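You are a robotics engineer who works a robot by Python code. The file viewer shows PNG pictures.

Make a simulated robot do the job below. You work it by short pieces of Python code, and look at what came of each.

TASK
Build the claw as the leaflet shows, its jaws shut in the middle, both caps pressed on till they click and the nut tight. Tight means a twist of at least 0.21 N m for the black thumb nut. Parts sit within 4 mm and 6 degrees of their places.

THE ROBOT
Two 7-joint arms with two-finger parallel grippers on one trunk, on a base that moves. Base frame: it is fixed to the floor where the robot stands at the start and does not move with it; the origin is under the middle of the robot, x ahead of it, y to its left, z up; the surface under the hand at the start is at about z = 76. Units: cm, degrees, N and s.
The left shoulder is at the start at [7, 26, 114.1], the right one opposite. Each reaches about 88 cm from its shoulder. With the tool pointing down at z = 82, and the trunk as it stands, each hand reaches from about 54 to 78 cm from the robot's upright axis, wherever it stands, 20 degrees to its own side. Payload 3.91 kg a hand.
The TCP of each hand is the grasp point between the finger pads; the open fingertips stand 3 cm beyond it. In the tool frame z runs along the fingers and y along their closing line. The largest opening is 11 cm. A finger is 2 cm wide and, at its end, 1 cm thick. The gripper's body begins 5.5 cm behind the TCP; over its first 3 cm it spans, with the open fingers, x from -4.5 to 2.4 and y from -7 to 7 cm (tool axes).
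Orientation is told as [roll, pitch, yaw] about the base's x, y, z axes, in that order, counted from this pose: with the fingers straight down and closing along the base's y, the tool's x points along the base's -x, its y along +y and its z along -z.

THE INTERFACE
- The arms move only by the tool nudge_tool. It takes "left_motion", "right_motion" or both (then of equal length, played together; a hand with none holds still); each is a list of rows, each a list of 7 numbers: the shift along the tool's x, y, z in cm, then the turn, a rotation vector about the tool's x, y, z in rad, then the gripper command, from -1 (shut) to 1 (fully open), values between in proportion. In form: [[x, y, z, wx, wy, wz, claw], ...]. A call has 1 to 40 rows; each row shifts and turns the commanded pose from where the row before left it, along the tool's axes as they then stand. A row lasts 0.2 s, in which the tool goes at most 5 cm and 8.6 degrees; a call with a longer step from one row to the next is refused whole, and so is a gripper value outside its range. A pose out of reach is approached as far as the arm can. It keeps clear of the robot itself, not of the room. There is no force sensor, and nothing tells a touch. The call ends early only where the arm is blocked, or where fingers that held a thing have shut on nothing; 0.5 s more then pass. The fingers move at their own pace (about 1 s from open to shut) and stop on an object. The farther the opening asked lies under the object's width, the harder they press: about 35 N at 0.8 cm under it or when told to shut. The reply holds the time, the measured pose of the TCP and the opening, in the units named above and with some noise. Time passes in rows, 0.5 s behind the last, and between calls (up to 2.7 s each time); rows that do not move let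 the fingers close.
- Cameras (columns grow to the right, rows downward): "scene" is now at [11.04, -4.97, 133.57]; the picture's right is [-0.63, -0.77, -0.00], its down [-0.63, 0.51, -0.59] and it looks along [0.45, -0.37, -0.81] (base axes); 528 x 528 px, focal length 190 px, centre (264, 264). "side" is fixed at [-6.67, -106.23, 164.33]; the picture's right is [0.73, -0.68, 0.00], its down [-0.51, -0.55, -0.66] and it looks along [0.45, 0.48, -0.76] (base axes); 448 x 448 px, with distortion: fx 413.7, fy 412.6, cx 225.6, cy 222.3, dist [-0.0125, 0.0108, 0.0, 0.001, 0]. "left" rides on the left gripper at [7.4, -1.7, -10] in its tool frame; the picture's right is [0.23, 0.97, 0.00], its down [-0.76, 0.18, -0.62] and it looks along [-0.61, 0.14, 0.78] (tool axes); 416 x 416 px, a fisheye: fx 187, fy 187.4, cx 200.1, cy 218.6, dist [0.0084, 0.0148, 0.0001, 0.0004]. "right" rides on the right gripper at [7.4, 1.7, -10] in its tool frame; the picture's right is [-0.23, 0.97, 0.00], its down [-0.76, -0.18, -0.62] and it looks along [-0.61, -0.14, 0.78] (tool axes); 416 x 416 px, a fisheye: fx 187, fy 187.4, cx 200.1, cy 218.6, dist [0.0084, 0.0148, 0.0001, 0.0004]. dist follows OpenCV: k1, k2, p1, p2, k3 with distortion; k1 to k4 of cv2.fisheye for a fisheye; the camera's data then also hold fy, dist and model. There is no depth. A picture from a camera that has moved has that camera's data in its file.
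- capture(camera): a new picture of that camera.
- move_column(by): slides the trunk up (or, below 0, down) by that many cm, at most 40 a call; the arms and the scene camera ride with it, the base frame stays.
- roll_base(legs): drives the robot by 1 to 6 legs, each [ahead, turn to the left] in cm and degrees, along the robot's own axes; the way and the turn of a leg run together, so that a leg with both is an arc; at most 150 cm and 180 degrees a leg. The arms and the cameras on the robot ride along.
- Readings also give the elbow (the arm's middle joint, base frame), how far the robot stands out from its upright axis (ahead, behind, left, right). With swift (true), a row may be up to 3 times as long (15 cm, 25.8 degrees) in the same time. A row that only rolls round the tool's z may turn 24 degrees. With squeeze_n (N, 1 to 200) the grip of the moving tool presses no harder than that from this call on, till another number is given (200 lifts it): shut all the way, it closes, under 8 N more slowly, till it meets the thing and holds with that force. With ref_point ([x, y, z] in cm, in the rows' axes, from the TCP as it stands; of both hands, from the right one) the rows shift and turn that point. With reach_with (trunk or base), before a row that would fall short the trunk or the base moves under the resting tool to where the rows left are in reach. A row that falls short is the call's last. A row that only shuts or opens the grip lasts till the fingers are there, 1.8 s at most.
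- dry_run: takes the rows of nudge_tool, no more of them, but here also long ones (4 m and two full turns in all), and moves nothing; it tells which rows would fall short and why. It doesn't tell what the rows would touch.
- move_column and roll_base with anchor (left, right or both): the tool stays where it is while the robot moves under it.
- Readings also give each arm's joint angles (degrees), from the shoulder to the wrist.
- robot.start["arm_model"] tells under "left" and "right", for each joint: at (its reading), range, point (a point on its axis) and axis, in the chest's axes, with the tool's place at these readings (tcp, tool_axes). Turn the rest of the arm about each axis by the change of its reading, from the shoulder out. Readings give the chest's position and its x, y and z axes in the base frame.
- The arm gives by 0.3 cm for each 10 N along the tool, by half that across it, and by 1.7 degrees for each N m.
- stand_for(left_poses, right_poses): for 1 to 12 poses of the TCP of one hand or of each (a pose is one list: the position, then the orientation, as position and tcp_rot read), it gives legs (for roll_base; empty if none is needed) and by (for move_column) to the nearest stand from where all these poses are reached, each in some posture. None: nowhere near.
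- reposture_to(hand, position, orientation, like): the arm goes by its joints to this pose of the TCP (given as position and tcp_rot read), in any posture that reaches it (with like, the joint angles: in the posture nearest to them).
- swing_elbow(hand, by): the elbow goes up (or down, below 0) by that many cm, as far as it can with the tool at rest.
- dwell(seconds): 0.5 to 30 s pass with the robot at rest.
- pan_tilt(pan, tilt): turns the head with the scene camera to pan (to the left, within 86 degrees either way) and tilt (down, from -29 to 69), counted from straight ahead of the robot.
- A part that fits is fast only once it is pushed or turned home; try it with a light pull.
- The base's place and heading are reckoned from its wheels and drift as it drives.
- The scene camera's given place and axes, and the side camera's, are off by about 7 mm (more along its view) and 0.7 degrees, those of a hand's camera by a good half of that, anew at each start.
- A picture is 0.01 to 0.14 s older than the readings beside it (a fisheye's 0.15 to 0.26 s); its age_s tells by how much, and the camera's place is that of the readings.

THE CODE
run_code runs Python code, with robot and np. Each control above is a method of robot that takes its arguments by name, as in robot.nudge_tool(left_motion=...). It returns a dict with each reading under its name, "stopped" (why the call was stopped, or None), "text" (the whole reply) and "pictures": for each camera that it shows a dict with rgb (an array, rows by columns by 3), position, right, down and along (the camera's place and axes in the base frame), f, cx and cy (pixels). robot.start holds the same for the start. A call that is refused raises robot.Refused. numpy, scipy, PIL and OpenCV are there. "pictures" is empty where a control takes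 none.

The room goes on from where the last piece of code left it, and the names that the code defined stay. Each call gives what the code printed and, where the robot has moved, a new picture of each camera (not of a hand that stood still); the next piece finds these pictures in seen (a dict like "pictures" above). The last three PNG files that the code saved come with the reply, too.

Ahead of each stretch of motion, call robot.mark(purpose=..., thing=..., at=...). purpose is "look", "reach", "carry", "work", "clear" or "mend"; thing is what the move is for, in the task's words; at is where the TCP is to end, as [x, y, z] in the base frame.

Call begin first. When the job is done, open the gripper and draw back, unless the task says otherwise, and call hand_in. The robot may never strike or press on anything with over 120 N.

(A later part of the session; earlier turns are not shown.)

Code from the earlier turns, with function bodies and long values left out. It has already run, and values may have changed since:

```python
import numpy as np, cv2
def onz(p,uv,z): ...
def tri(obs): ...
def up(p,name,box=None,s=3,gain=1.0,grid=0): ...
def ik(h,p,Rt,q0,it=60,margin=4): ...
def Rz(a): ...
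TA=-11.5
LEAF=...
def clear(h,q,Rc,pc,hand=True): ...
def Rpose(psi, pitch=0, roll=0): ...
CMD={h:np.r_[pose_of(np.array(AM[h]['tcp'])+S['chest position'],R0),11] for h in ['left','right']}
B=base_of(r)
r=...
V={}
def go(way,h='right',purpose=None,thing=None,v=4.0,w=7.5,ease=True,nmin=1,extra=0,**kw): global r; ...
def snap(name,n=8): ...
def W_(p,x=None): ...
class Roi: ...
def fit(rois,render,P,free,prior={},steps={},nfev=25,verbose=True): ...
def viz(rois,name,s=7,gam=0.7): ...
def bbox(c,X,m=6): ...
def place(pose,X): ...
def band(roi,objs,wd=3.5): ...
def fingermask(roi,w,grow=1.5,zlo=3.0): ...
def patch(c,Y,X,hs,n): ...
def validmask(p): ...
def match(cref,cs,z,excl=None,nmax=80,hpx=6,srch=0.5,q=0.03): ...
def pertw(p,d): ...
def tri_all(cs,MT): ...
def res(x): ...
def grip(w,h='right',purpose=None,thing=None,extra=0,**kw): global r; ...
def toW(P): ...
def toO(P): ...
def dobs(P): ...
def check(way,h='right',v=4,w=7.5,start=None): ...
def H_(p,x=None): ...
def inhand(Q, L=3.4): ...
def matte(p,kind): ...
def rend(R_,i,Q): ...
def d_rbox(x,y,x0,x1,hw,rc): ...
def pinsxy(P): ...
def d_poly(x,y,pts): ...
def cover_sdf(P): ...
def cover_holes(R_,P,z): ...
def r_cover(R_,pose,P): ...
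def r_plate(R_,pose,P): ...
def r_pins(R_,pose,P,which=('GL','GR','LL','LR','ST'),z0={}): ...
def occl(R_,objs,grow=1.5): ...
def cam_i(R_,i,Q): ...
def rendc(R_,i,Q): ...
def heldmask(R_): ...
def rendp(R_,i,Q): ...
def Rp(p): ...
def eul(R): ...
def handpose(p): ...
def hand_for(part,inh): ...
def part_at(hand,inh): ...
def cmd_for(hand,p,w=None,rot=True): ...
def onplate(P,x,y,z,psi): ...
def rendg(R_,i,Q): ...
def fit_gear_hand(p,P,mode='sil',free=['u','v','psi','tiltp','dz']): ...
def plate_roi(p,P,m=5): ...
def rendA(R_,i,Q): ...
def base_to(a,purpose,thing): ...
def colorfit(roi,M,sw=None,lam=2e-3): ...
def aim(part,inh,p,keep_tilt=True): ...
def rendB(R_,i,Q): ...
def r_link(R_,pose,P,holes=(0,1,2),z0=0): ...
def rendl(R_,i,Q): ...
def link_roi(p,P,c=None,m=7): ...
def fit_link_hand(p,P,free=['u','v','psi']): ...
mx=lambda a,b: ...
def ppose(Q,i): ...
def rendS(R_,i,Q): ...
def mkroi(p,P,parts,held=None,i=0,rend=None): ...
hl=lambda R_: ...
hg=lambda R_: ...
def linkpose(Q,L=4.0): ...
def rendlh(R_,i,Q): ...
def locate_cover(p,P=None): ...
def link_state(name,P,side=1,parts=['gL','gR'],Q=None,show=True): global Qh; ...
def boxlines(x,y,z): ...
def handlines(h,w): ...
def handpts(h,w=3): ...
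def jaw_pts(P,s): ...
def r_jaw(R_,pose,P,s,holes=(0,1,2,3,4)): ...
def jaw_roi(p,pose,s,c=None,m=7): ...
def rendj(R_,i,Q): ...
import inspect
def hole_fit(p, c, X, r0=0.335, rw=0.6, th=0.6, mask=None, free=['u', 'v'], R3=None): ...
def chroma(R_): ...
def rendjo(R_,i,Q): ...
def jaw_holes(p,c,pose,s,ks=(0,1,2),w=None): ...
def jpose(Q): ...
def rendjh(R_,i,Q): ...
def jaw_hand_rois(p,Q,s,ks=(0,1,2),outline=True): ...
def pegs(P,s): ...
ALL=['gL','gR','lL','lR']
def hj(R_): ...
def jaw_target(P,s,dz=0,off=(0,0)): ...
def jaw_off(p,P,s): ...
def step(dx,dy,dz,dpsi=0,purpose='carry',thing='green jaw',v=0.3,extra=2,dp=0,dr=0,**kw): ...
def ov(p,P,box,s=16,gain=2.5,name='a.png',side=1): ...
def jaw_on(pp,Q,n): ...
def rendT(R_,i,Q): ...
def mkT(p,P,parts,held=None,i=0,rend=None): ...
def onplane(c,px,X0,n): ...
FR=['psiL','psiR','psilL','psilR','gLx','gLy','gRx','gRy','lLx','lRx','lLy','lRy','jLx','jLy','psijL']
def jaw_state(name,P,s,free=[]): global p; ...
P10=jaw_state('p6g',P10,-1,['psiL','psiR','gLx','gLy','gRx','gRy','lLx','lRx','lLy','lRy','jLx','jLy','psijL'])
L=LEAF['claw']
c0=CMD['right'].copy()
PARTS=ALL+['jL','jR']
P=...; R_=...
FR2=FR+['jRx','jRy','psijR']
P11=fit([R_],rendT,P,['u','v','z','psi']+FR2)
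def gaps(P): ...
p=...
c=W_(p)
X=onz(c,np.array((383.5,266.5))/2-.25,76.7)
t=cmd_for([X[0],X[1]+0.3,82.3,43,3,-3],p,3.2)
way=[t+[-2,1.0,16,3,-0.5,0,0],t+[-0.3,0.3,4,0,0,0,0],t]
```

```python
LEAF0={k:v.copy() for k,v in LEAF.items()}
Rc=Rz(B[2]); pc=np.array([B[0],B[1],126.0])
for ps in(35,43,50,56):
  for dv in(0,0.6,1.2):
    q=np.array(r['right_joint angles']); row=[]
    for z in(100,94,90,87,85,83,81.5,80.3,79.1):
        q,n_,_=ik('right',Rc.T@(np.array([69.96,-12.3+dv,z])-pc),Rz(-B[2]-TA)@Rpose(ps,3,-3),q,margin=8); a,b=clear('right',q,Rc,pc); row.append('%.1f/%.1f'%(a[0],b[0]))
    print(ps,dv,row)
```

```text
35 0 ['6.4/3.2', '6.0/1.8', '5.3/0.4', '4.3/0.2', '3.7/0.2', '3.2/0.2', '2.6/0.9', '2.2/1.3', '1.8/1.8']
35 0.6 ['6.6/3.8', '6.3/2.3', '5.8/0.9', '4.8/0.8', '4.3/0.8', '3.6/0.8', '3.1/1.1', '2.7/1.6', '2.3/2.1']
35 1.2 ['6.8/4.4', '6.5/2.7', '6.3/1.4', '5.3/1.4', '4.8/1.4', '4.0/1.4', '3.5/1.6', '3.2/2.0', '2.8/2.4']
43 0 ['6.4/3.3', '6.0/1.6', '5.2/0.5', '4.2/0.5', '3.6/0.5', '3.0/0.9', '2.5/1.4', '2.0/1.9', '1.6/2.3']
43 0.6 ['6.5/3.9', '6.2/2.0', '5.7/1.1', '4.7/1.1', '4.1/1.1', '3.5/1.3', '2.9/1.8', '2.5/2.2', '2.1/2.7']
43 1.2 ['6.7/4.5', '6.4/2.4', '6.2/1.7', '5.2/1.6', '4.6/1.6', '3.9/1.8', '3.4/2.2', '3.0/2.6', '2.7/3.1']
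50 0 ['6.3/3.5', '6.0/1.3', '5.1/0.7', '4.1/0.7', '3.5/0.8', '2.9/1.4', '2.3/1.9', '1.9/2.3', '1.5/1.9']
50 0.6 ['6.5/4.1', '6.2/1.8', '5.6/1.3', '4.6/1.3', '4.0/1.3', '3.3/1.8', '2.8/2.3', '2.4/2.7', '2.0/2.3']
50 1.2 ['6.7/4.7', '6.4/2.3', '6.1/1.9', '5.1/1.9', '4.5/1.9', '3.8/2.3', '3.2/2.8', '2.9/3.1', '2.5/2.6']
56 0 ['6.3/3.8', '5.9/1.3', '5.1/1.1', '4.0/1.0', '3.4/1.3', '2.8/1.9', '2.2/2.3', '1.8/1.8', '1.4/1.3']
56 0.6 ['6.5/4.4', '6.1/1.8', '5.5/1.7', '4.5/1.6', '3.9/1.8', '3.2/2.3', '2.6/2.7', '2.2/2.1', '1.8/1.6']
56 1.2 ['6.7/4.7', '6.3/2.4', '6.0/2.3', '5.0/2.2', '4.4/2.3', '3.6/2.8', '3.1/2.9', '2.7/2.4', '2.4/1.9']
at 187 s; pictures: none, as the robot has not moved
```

```python
t=cmd_for([X[0],X[1]+0.5,81.8,50,3,-3],p,3.2); print(t)
way=[t+[-2,1.4,16,1,-0.5,0,0],t+[-0.2,1.1,5,1,0,0,0],t]
if check(way):
    go(way,purpose='reach',thing='yellow cap',v=3.5,extra=2); p=snap('c1b',10); up(p,'a.png',(130,110,270,250),6,gain=1.4)
```

```text
[ 69.73 -11.79  81.85  49.47   3.66  -3.14   3.2 ]
arm (np.float64(3.0), 'claw', [70.0, -12.0, 82.0]) hand (np.float64(1.8), 'claw', [70.0, -12.0, 83.0]) q [  88.   30. -128.   81.  -51.   -1.  143.] (7, 'every row is in reach')
12 rows; stopped None t 190.0 cmd [ 69.73 -11.79  81.85  49.47   3.66  -3.14   3.2 ] err [-0.08  0.32 -0.14  0.63 -0.56 -0.06] w 3.22 q [84.5, 31.7, -120.4, 80.4, -56.9, -3.7, 139.9] zc 126.03
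c1b cam-derived err [-0.117, 0.314, -0.12, 0.733, -0.559, -0.048]
at 190 s; pictures: scene, right, side, a.png
```

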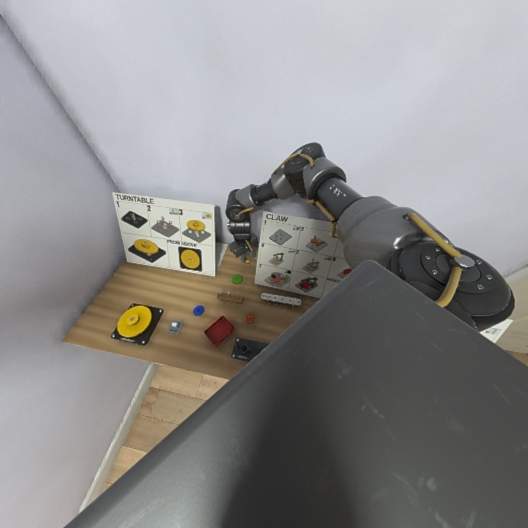

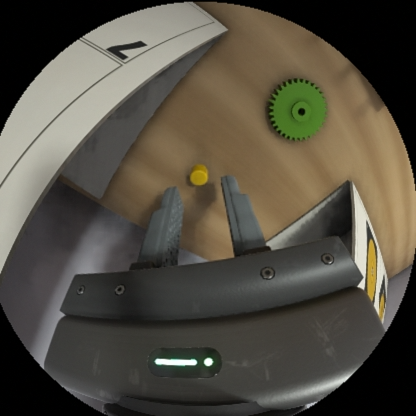

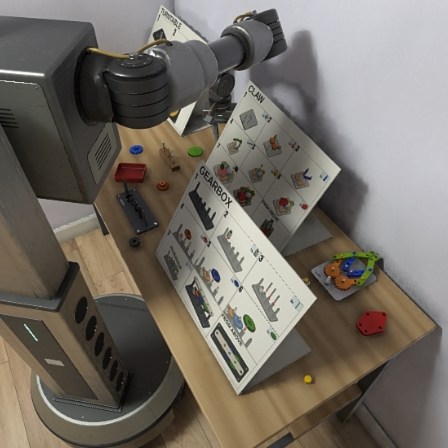

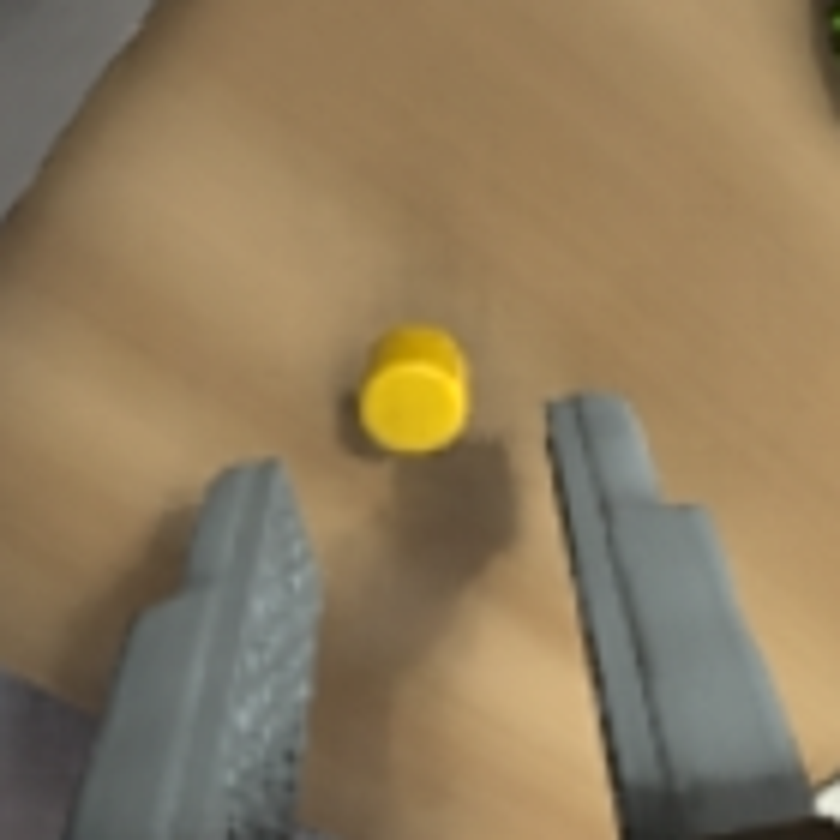

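```python
def r_cap(R_,pose,Q):
    R_.local(pose); return [[R_.cyl((0,0),Q['cr_'],0,Q['ch_']),R_.disc((0,0),Q['cr_'],Q['ch_'])]]
def rendcap(R_,i,Q):
    s='' if i==0 else str(i); R_.setcam(W_(R_.p)); return r_cap(R_,(Q['u'+s],Q['v'+s],Q['z'],0),Q)
def cap_roi(p,Q,i=0):
    s='' if i==0 else str(i)
    R_=Roi(p,bbox(W_(p),np.array([[Q['u'+s]+a,Q['v'+s]+b,Q['z']+z] for a in(-.8,.8) for b in(-.8,.8) for z in(0,1.4)]),6)); R_.w=band(R_,rendcap(R_,i,Q),4)*fingermask(R_,p['w'],2); return R_
X=onz(W_(p),np.array([130+414/6,110+407/6])-.5,77.2); print(X)
QC=dict(u=X[0],v=X[1],z=76.05,cr_=0.72,ch_=1.2)
for it in range(2):
    R_=cap_roi(p,QC); QC=fit([R_],rendcap,QC,['u','v','cr_','ch_'])
rs=[R_]
for n,x in(('l2a',(44.2,-88.2)),('l1b',(69.6,-11.7))):
    Q=dict(QC,u=x[0],v=x[1])
    for it in range(4):
        R_=cap_roi(V[n],Q); Q=fit([R_],rendcap,Q,['u','v']+(['cr_','ch_'] if it>1 else []),verbose=it==3)
    rs.append(R_)
viz(rs,'a.png',10)
```

```text
[ 69.66 -11.9   77.2 ]
cost 99 u=69.713(0.044) v=-11.862(0.030) cr_=0.732(0.015) ch_=1.055(0.098)
cost 98 u=69.713(0.044) v=-11.862(0.030) cr_=0.732(0.015) ch_=1.055(0.098)
cost 190 u=45.134(0.046) v=-89.091(0.019) cr_=0.612(0.010) ch_=2.645(0.079)
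cost 152 u=69.419(0.025) v=-11.865(0.035) cr_=0.742(0.029) ch_=0.800(0.250)
at 190 s; pictures: a.png
```

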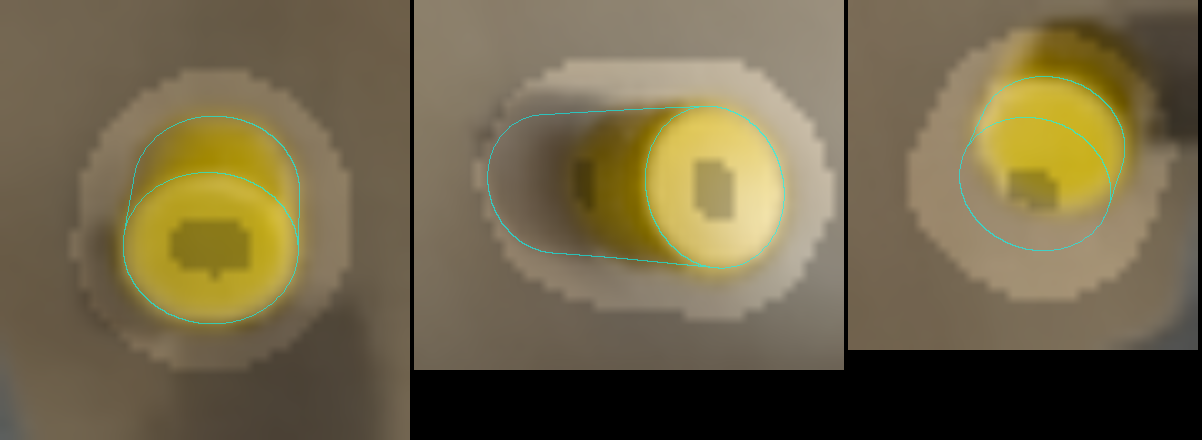

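```python
hp_=np.array([0,0,0,48,3,-2.3]); hp_[:3]=np.array([69.69,-11.88,76.05+0.3])-Rp(hp_)@[-0.1,0,-3.0]; print(hp_)
t=cmd_for(hp_,p,2.5); way=[t+[0,0.12,1.0,0.6,0,-0.3,0.3],t]
if check(way):
    go(way,purpose='reach',thing='yellow cap',v=1.0,extra=2); p=snap('c1c',10); up(p,'a.png',(150,130,250,240),8,gain=1.4)
    Q=dict(QC,ch_=1.15,cr_=0.72,u=69.69,v=-11.88)
    for it in range(3):
        R_=cap_roi(p,Q); Q=fit([R_],rendcap,Q,['u','v']+(['cr_','ch_'] if it>1 else []))
        h_=handpose(p); print(h_,'cap bottom in hand',Rp(h_).T@(np.array([Q['u'],Q['v'],Q['z']])-h_[:3]))
```

```text
[ 69.56 -11.84  79.35  48.     3.    -2.3 ]
arm (np.float64(1.7), 'claw', [70.0, -12.0, 79.0]) hand (np.float64(1.9), 'claw', [70.0, -12.0, 81.0]) q [  82.   32. -120.   78.  -54.   -4.  140.] (1, 'every row is in reach')
6 rows; stopped None t 191.3 cmd [ 69.68 -12.16  79.47  47.27   3.56  -2.25   2.5 ] err [-0.03  0.36 -0.16  0.63 -0.66 -0.15] w 2.51 q [81.3, 31.5, -119.8, 77.7, -54.8, -4.1, 139.9] zc 126.03
c1c cam-derived err [-0.213, 0.201, -0.132, 0.701, -0.705, -0.049]
cost 122 u=69.563(0.013) v=-12.012(0.012)
[ 69.47 -11.96  79.34  47.97   2.85  -2.3 ] cap bottom in hand [-0.14  0.02 -3.28]
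cost 132 u=69.562(0.013) v=-12.014(0.012)
[ 69.47 -11.96  79.34  47.97   2.85  -2.3 ] cap bottom in hand [-0.14  0.02 -3.28]
cost 125 u=69.566(0.046) v=-12.009(0.032) cr_=0.735(0.012) ch_=1.142(0.081)
[ 69.47 -11.96  79.34  47.97   2.85  -2.3 ] cap bottom in hand [-0.14  0.02 -3.29]
at 191 s; pictures: scene, right, side, a.png
```

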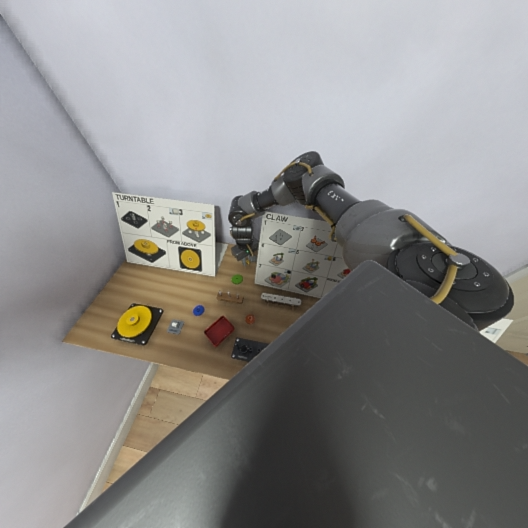

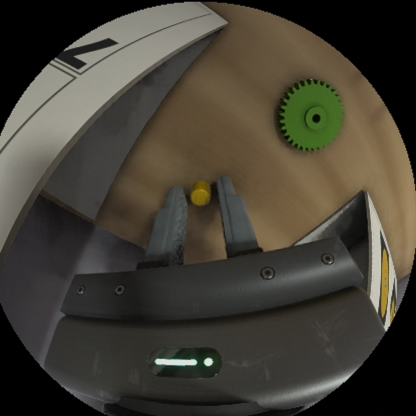

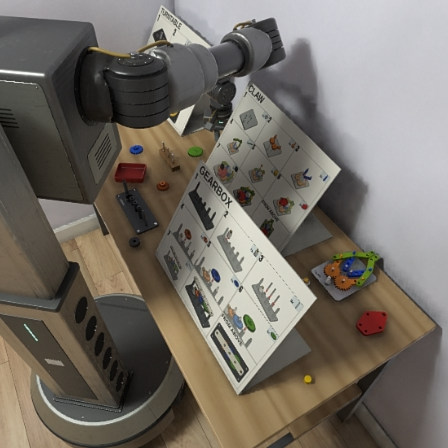

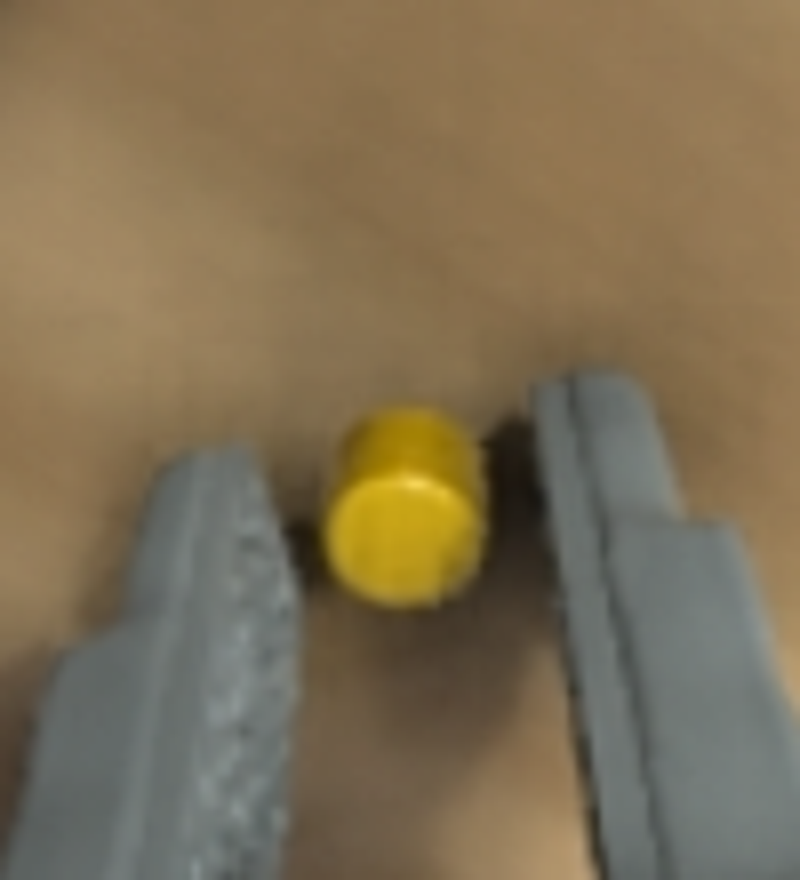

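```python
grip(0,purpose='reach',thing='yellow cap',squeeze_n=200)
p=snap('c1d',10); up(p,'a.png',(150,130,250,240),8,gain=1.4)
c0=CMD['right'].copy()
way=[c0+[0,0.1,1.2,0,0,0,0],c0+[0,1.0,4.5,2,0,-0.7,0],c0+[-0.2,1.5,8,3,0,-0.7,0],c0+[-1.8,1.6,19,4,0,-0.7,0],[66.5,-11,107.5,52,3.5,-1,0],[66.8,-14,108.9,50,3.5,0,0]]
print(check(way))
```

```text
grip 1.44 None 192.3 [-0.    0.37 -0.18  0.73 -1.06  0.15]
c1d cam-derived err [-0.062, 0.276, -0.266, 0.68, -0.969, 0.181]
arm (np.float64(2.0), 'claw', [70.0, -12.0, 80.0]) hand (np.float64(1.7), 'claw', [70.0, -11.0, 84.0]) q [ 117.   40. -116.  105.  -76.   15.  152.] (8, 'every row is in reach')
True
at 192 s; pictures: scene, right, side, a.png
```

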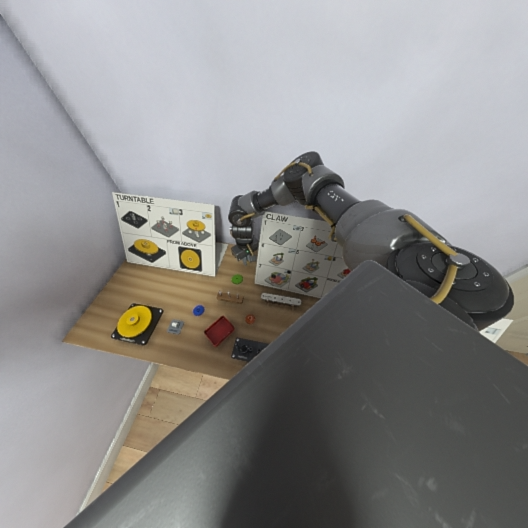

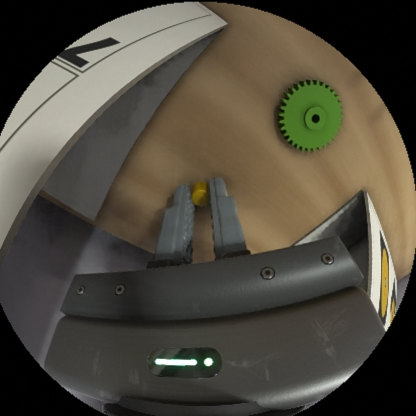

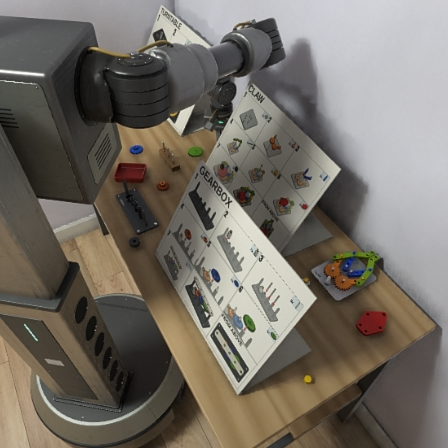

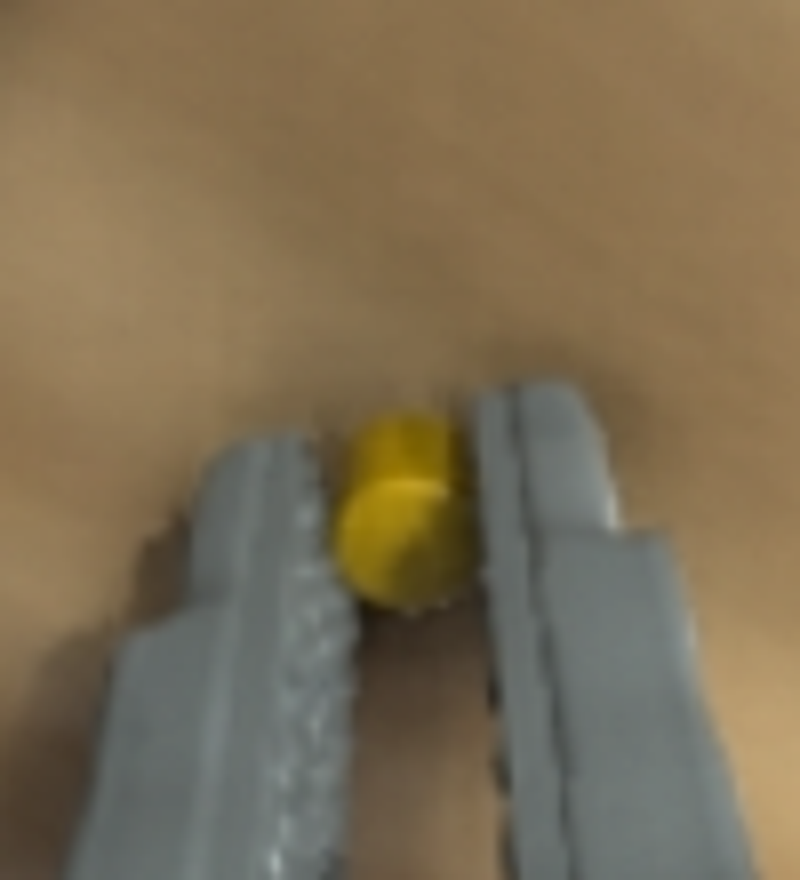

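```python
go(way,purpose='carry',thing='yellow cap',v=3.5)
if not r['stopped']:
    base_to(-48.5,'carry','yellow cap'); p=snap('c1e',12); up(p,'a.png',(150,130,250,240),8,gain=1.4); print(B)
```

```text
11 rows; stopped None t 195.0 cmd [ 66.8 -14.  108.9  50.    3.5  -0.    0. ] err [ 0.42  0.36 -0.21  0.5  -0.9   0.5 ] w 1.44 q [119.4, 39.4, -119.5, 104.4, -73.0, 16.9, 151.5] zc 125.9
stopped None t 198.1
left [ 51.02   1.4  118.15  75.1    0.3   -0.  ] w 11.0 q [144.7, 47.0, -129.0, 123.2, -75.2, 31.2, -127.3] el [ 33.  18. 147.]
right [ 61.99 -64.97 108.63   0.9    2.6    0.4 ] w 1.44 q [119.3, 39.3, -119.4, 104.3, -73.2, 16.9, 151.4] el [ 44. -81. 140.]
base [  9.05 -33.96] 0.0 chest z 125.78
cmd [ 61.97 -65.36 108.9    0.4    3.5   -0.     0.  ]
c1e cam-derived err [-0.035, 0.321, -0.197, 0.462, -0.699, 0.317]
[  9.05 -33.96   0.  ]
at 199 s; pictures: scene, right, left, side, a.png
```

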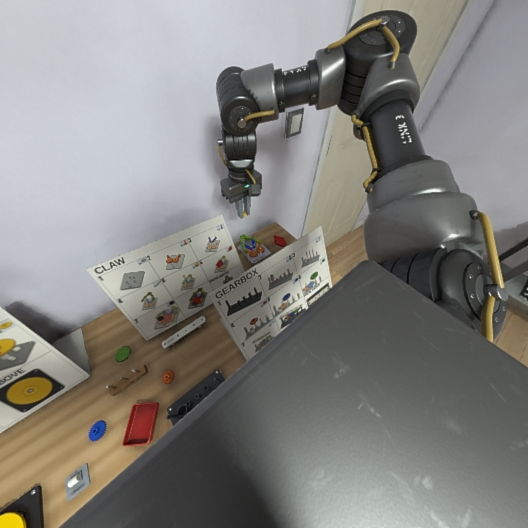

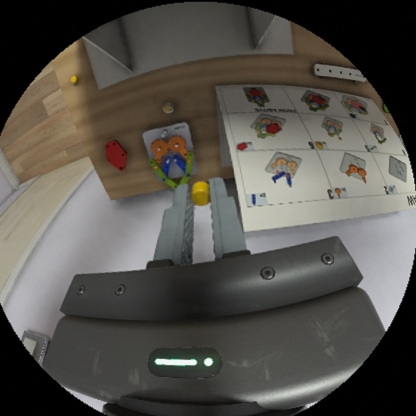

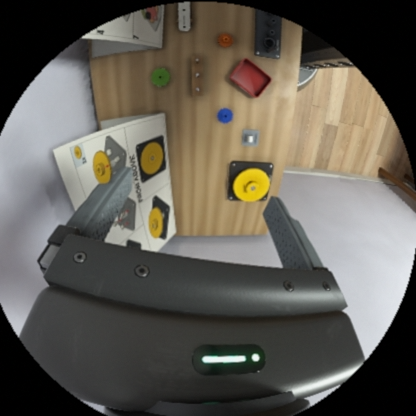

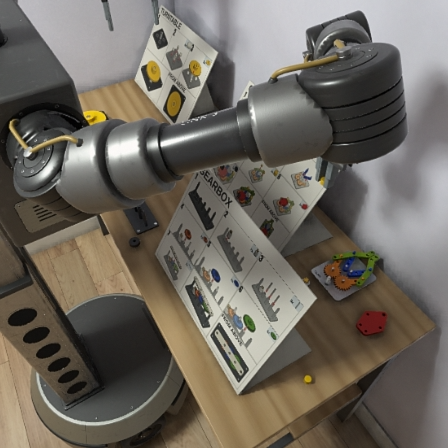

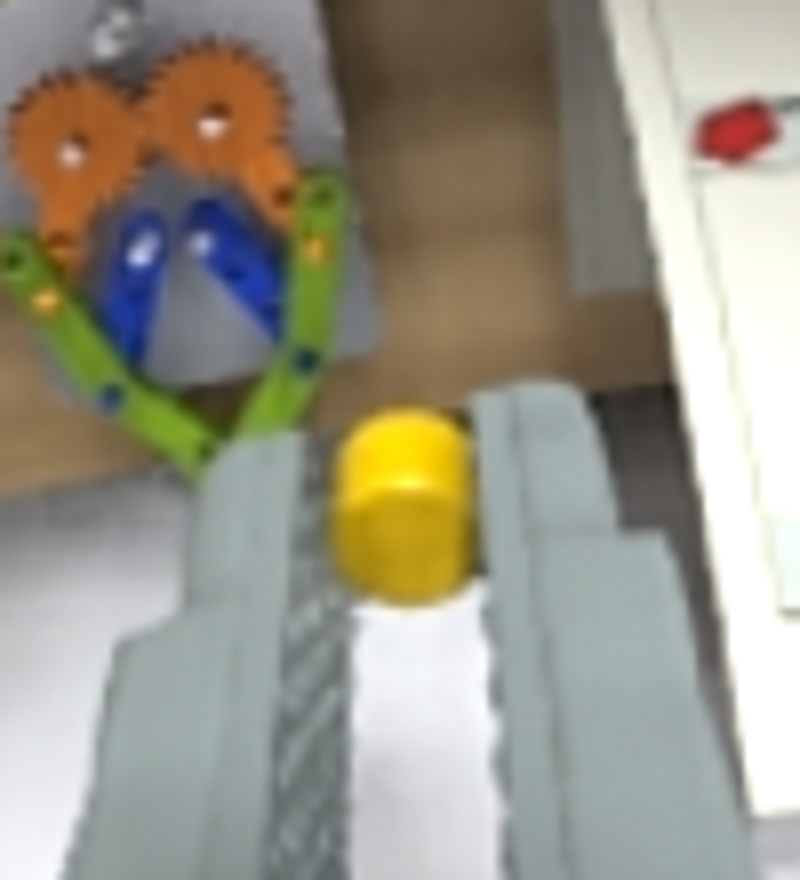

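```python
def rendcaph(R_,i,Q): R_.setcam(H_(R_.p)); return r_cap(R_,jpose(Q),Q)
def fit_cap_hand(p,Q,free=['u','v'],verbose=True):
    for it in range(2):
        R_=Roi(p,(183,172,218,215)); R_.w=band(R_,rendcaph(R_,0,Q),4)*fingermask(R_,1.4,1.0); 
        Q=fit([R_],rendcaph,Q,free,verbose=verbose and it==1)
    return Q,R_
QK=dict(u=-0.12,v=0.0,z=-3.25,psi=0,tiltp=-2.6,tiltr=0,cr_=0.75,ch_=1.15)
rs=[]
for n_ in('c1d','c1e'):
    Q,R_=fit_cap_hand(V[n_],QK); rs.append(R_); Q,R_=fit_cap_hand(V[n_],QK,['u','v','cr_','ch_']); rs.append(R_)
viz(rs,'a.png',10)
P=dict(P11)
for it in range(4):
    R_=mkT(p,P,PARTS); P=fit([R_],rendT,P,['u','v','psi']+(['z'] if it==3 else []),verbose=it>=2)
P12=P; viz([R_],'b.png',8); print(pegs(P12,1),pegs(P12,-1))
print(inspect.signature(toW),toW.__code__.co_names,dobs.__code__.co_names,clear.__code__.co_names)
```

```text
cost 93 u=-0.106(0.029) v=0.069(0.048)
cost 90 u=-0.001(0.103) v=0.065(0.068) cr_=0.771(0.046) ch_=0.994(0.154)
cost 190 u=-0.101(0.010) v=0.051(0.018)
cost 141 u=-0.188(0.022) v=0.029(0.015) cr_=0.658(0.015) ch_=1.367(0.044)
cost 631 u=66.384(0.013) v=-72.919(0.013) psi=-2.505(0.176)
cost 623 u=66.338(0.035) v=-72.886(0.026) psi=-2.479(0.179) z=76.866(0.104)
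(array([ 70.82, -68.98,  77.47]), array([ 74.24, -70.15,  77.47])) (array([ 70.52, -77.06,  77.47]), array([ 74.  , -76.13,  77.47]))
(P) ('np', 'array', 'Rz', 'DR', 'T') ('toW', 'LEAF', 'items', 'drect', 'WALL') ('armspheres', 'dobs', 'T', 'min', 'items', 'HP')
at 199 s; pictures: a.png, b.png
```

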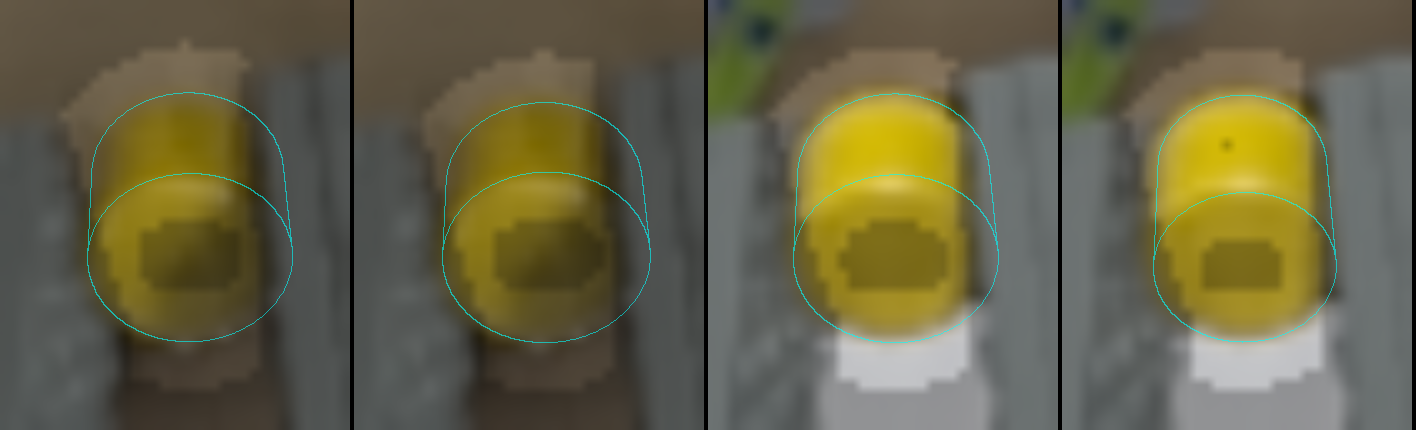

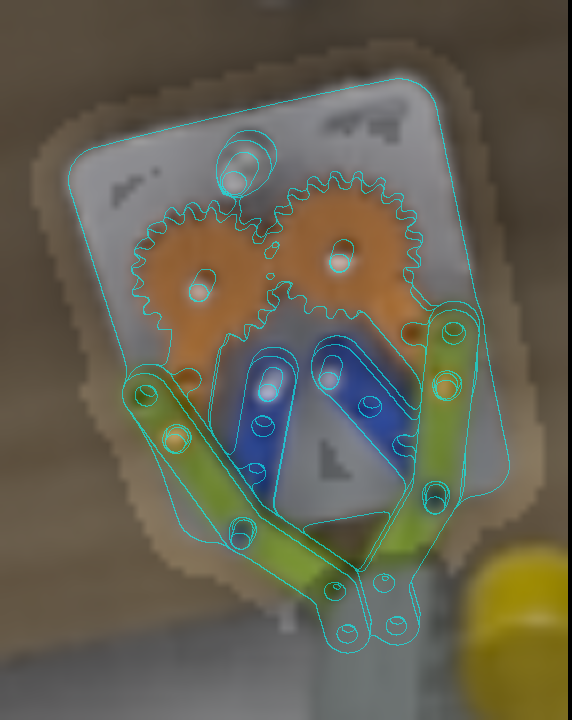

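```python
QK=dict(u=-0.092,v=0.015,z=-3.27,psi=0,tiltp=-2.6,tiltr=0,cr_=0.75,ch_=1.15)
def pegtop(P,s):
    n='L' if s>0 else 'R'
    a=place(onplate(P,3.4+P['l%sx'%n],s*0.9+P['l%sy'%n],2.1,P['psil'+n]),[4.8,0,0]); b=place(jaw_on(P,P,n),[3.574,0,0]); b[2]=a[2]; return a,b
a,b=pegtop(P12,1); print(a,b)
hf=hand_for(np.r_[(a+b)/2+[0,0,2.3],-4,0,0],jpose(QK)); t=cmd_for(hf,p); print(hf,t)
way=[[68.5,-70.7,103,-2,3.4,0,0],t+[-0.8,-0.7,8,0,0,0,0],t]
if check(way):
    go(way,purpose='carry',thing='yellow cap',v=3.5,extra=3); p=snap('k1a',12); up(p,'a.png',(110,90,270,250),6,gain=1.7)
```

```text
[ 74.24 -70.15  78.97] [ 74.21 -70.15  78.97]
[ 74.17 -70.16  84.54  -4.     2.6    0.  ] [ 74.2  -70.48  84.73  -4.46   3.3   -0.32   0.  ]
arm (np.float64(2.2), 'wall', [74.0, -71.0, 86.0]) hand (np.float64(2.2), 'wall', [74.0, -71.0, 86.0]) q [  88.   24. -129.   53.  -52.   18.  132.] (8, 'every row is in reach')
13 rows; stopped None t 201.2 cmd [ 74.2  -70.48  84.73  -4.46   3.3   -0.32   0.  ] err [-0.28  0.72 -0.42  0.46 -0.6   0.22] w 1.44 q [85.6, 24.5, -124.6, 51.6, -55.6, 16.4, 128.3] zc 125.87
k1a cam-derived err [-0.419, 0.838, -0.476, 0.605, -0.501, 0.115]
at 201 s; pictures: scene, right, side, a.png
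```

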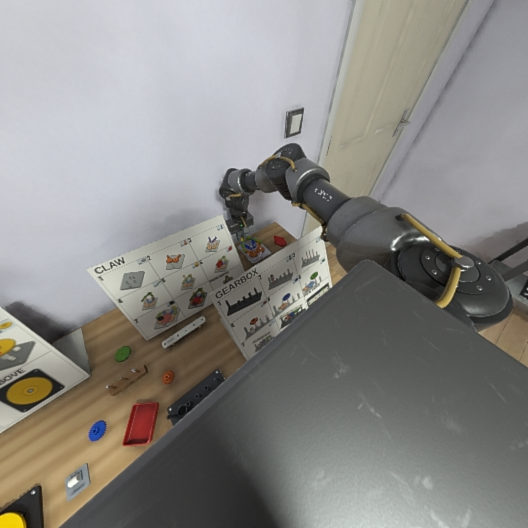

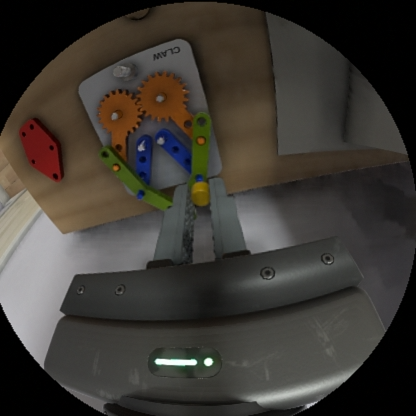

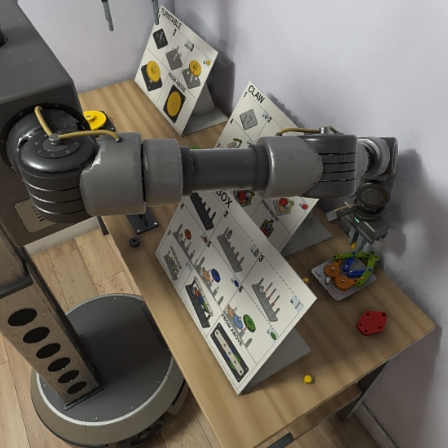

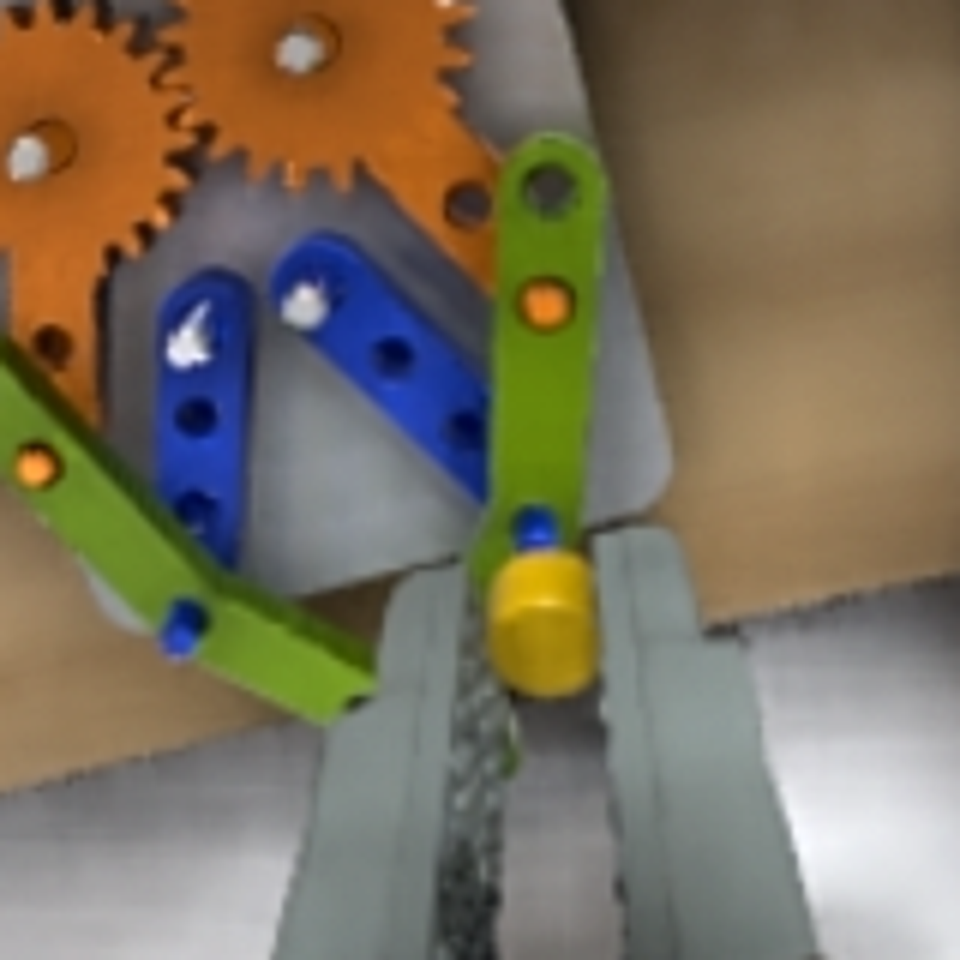

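```python
def hk(R_): return r_cap(R_,jpose(QK),QK)
P=dict(P12,v=-72.6)
for it in range(4):
    R_=mkT(p,P,PARTS,hk); P=fit([R_],rendT,P,['u','v','z','psi'],verbose=it==3)
Q=dict(P,u1=P11['u'],v1=P11['v'],z1=P11['z'],psi1=P11['psi'])
rs=[mkT(p,Q,PARTS,hk,0),mkT(V['p6h'],Q,PARTS,None,1)]
P13=fit(rs,rendT,Q,['u','v','z','psi','u1','v1','z1','psi1','jLz','jRz','L_lpg','G_gpg','pinh','gLz','gRz','lLz','lRz']+FR2); viz(rs[:1],'a.png',6)
def cap_off(p,P,s):
    cp=part_at(handpose(p),jpose(QK)); Rh=Rz(cp[3]).T
    print('cap - peg (hand xy): via link',np.round(Rh@(cp[:3]-pegtop(P,s)[0]),3).tolist(),'via jaw',np.round(Rh@(cp[:3]-pegtop(P,s)[1]),3).tolist(),'tilt',cp[4:])
cap_off(p,P,1); cap_off(p,P13,1); gaps(P13)
Q,R_=fit_cap_hand(p,QK)
```

```text
cost 2113 u=66.390(0.004) v=-72.616(0.005) z=76.757(0.012) psi=-2.559(0.057)
cost 3430 u=66.394(0.006) v=-72.604(0.006) z=76.726(0.018) psi=-2.353(0.097) u1=66.382(0.007) v1=-72.574(0.007) z1=76.708(0.021) psi1=-2.147(0.103) jLz=1.606(0.054) jRz=1.550(0.044) L_lpg=1.465(0.063) G_gpg=1.031(0.039) pinh=1.782(0.033) gLz=0.738(0.037) gRz=0.801(0.033) lLz=0.763(0.065) lRz=0.789(0.062) psiL=25.841(0.176) psiR=-24.492(0.152) psilL=26.205(0.468) psilR=-24.523(0.458) gLx=-0.018(0.010) gLy=-0.017(0.009) gRx=-0.028(0.009) gRy=-0.019(0.012) lLx=0.018(0.032) lRx=-0.030(0.030) lLy=0.031(0.024) lRy=-0.039(0.027) jLx=4.288(0.026) jLy=4.064(0.015) psijL=-17.102(0.261) jRx=4.337(0.026) jRy=-4.037(0.022) psijR=17.886(0.201)
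cap - peg (hand xy): via link [-0.459, 0.219, 2.131] via jaw [-0.429, 0.214, 2.131] tilt [ 0.2 -0.2]
cap - peg (hand xy): via link [-0.403, 0.201, 2.161] via jaw [-0.383, 0.238, 2.161] tilt [ 0.2 -0.2]
left face y [np.float64(0.09), np.float64(0.12)] right face y [np.float64(0.02), np.float64(0.02)]
cost 120 u=-0.082(0.014) v=0.048(0.028)
at 201 s; pictures: a.png
```

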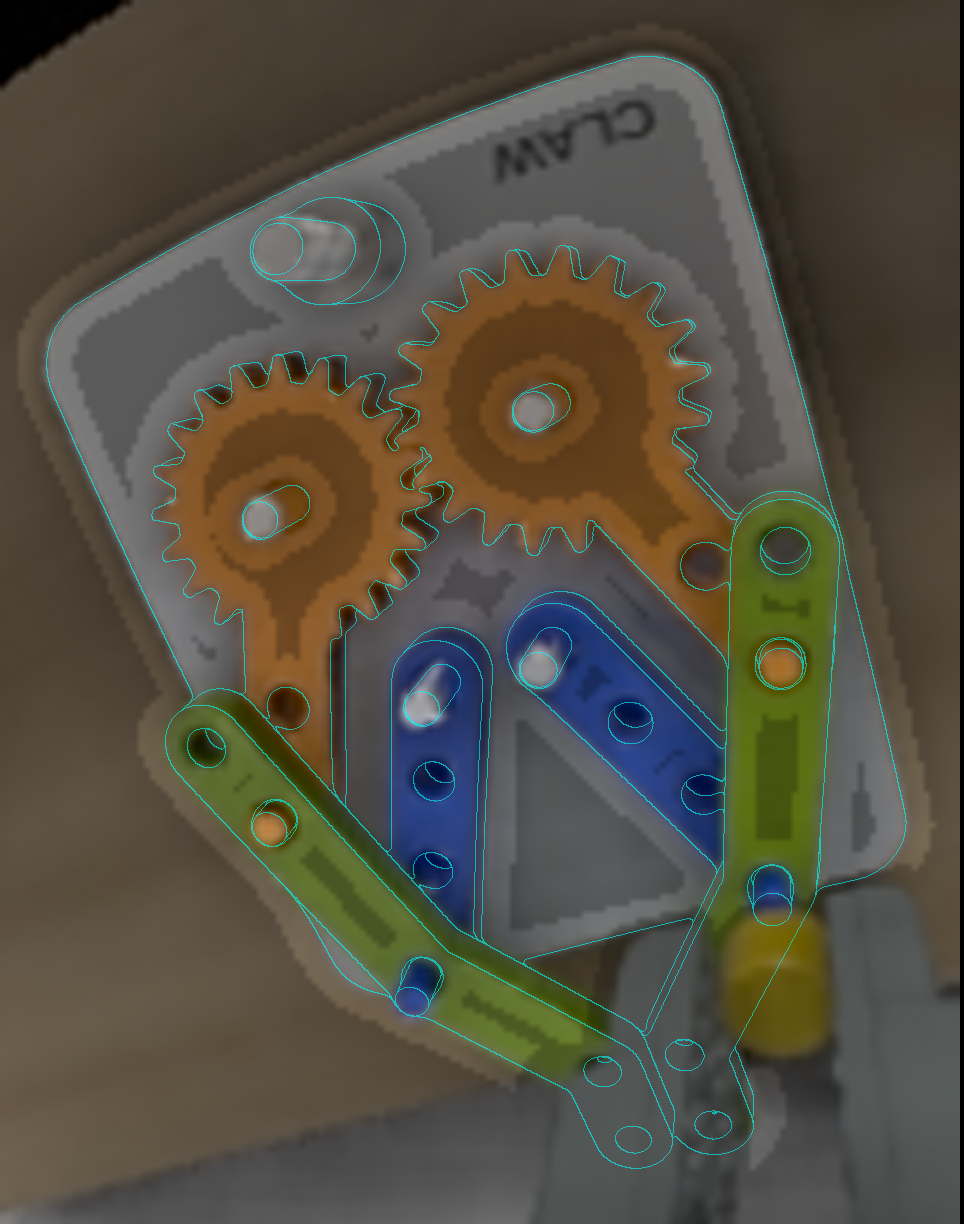

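```python
def pegtop(P,s):
    n='L' if s>0 else 'R'
    a=place(onplate(P,3.4+P['l%sx'%n],s*0.9+P['l%sy'%n],2.27+0.06,P['psil'+n]),[4.8,0,0]); b=place(jaw_on(P,P,n),[3.574,0,0]); b[2]=a[2]; return a,b
def cap_state(name,P,s,free=[]):
    global p
    p=snap(name,10)
    for it in range(2):
        R_=mkT(p,P,PARTS,hk); P=fit([R_],rendT,P,['u','v','z','psi'],verbose=it==1)
    cap_off(p,P,s)
    if free: P=fit([R_],rendT,P,['u','v','z','psi']+free); cap_off(p,P,s)
    fit_cap_hand(p,QK); up(p,'a.png',(130,115,250,235),8,gain=1.8); return P
step(0.39,-0.2,-1.55,thing='yellow cap',v=0.5)
P13=cap_state('k1b',P13,1)
```

```text
6 rows; stopped None t 202.5 cmd [ 74.57 -70.71  83.18  -4.46   3.3   -0.32   0.  ] err [-0.37  0.59 -0.43  0.46 -0.6   0.22] w 1.44 q [83.4, 22.9, -125.3, 46.8, -54.3, 18.1, 126.7] zc 125.87
k1b cam-derived err [-0.436, 0.701, -0.457, 0.61, -0.451, 0.065]
cost 2139 u=66.384(0.004) v=-72.626(0.004) z=76.651(0.010) psi=-2.304(0.052)
cap - peg (hand xy): via link [-0.007, -0.127, 0.475] via jaw [0.012, -0.09, 0.475] tilt [ 0.25 -0.25]
cost 111 u=-0.084(0.016) v=0.042(0.033)
at 203 s; pictures: scene, right, side, a.png
```

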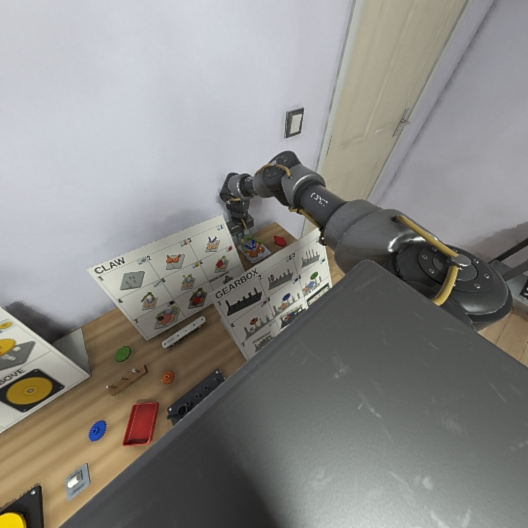

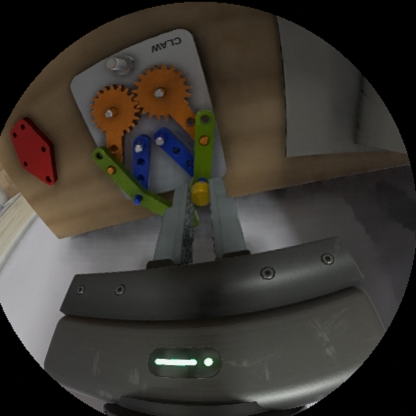

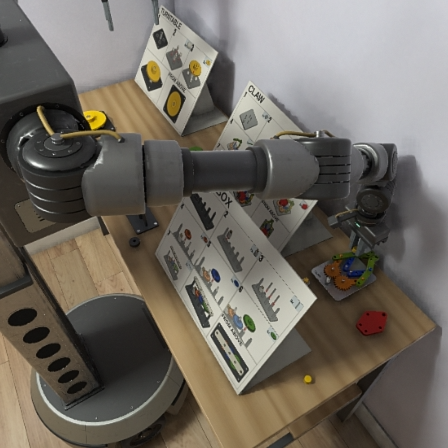

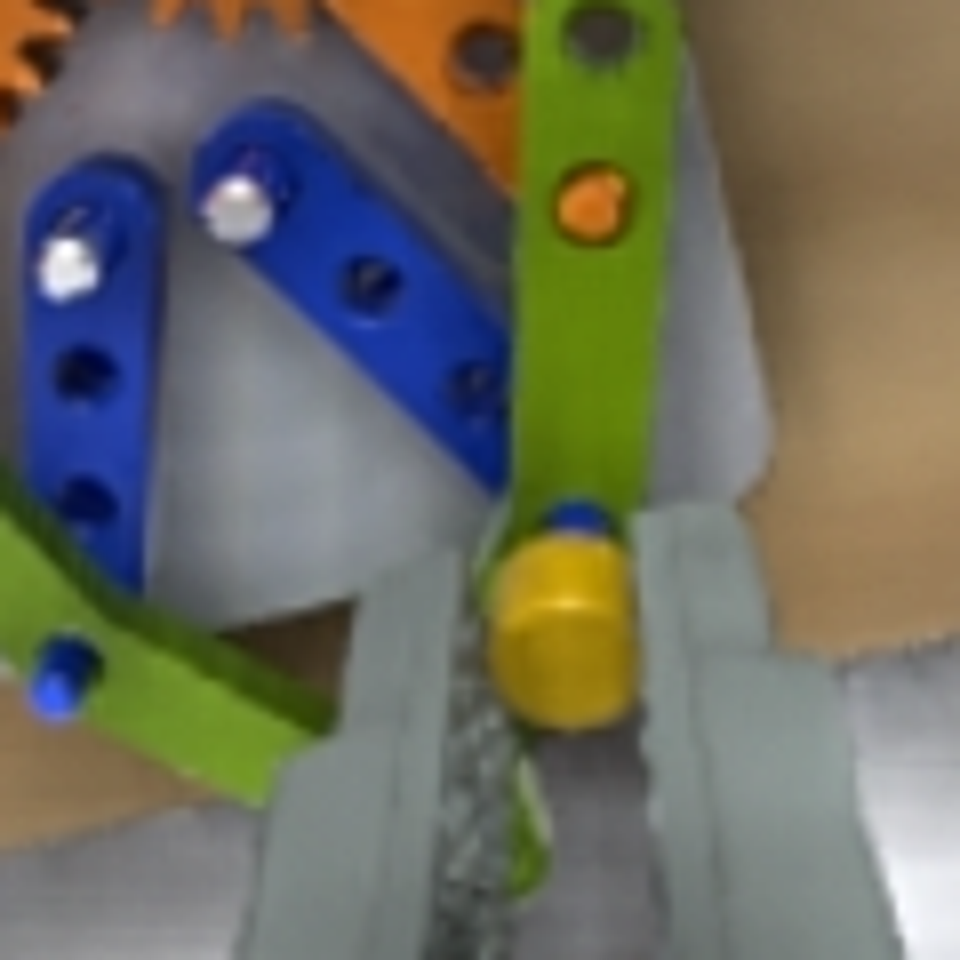

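```python
step(0.0,0.075,-0.37,thing='yellow cap')
P13=cap_state('k1c',P13,1)
```

```text
4 rows; stopped None t 203.4 cmd [ 74.58 -70.64  82.81  -4.46   3.3   -0.32   0.  ] err [-0.34  0.77 -0.37  0.46 -0.6   0.22] w 1.44 q [82.9, 22.5, -125.3, 46.4, -54.1, 18.1, 126.7] zc 125.87
k1c cam-derived err [-0.446, 0.69, -0.478, 0.556, -0.586, 0.15]
cost 2358 u=66.370(0.004) v=-72.726(0.004) z=76.668(0.009) psi=-2.380(0.050)
cap - peg (hand xy): via link [-0.021, 0.052, 0.066] via jaw [-0.002, 0.09, 0.066] tilt [ 0.11 -0.17]
cost 89 u=-0.068(0.018) v=0.032(0.032)
at 203 s; pictures: scene, right, side, a.png
```

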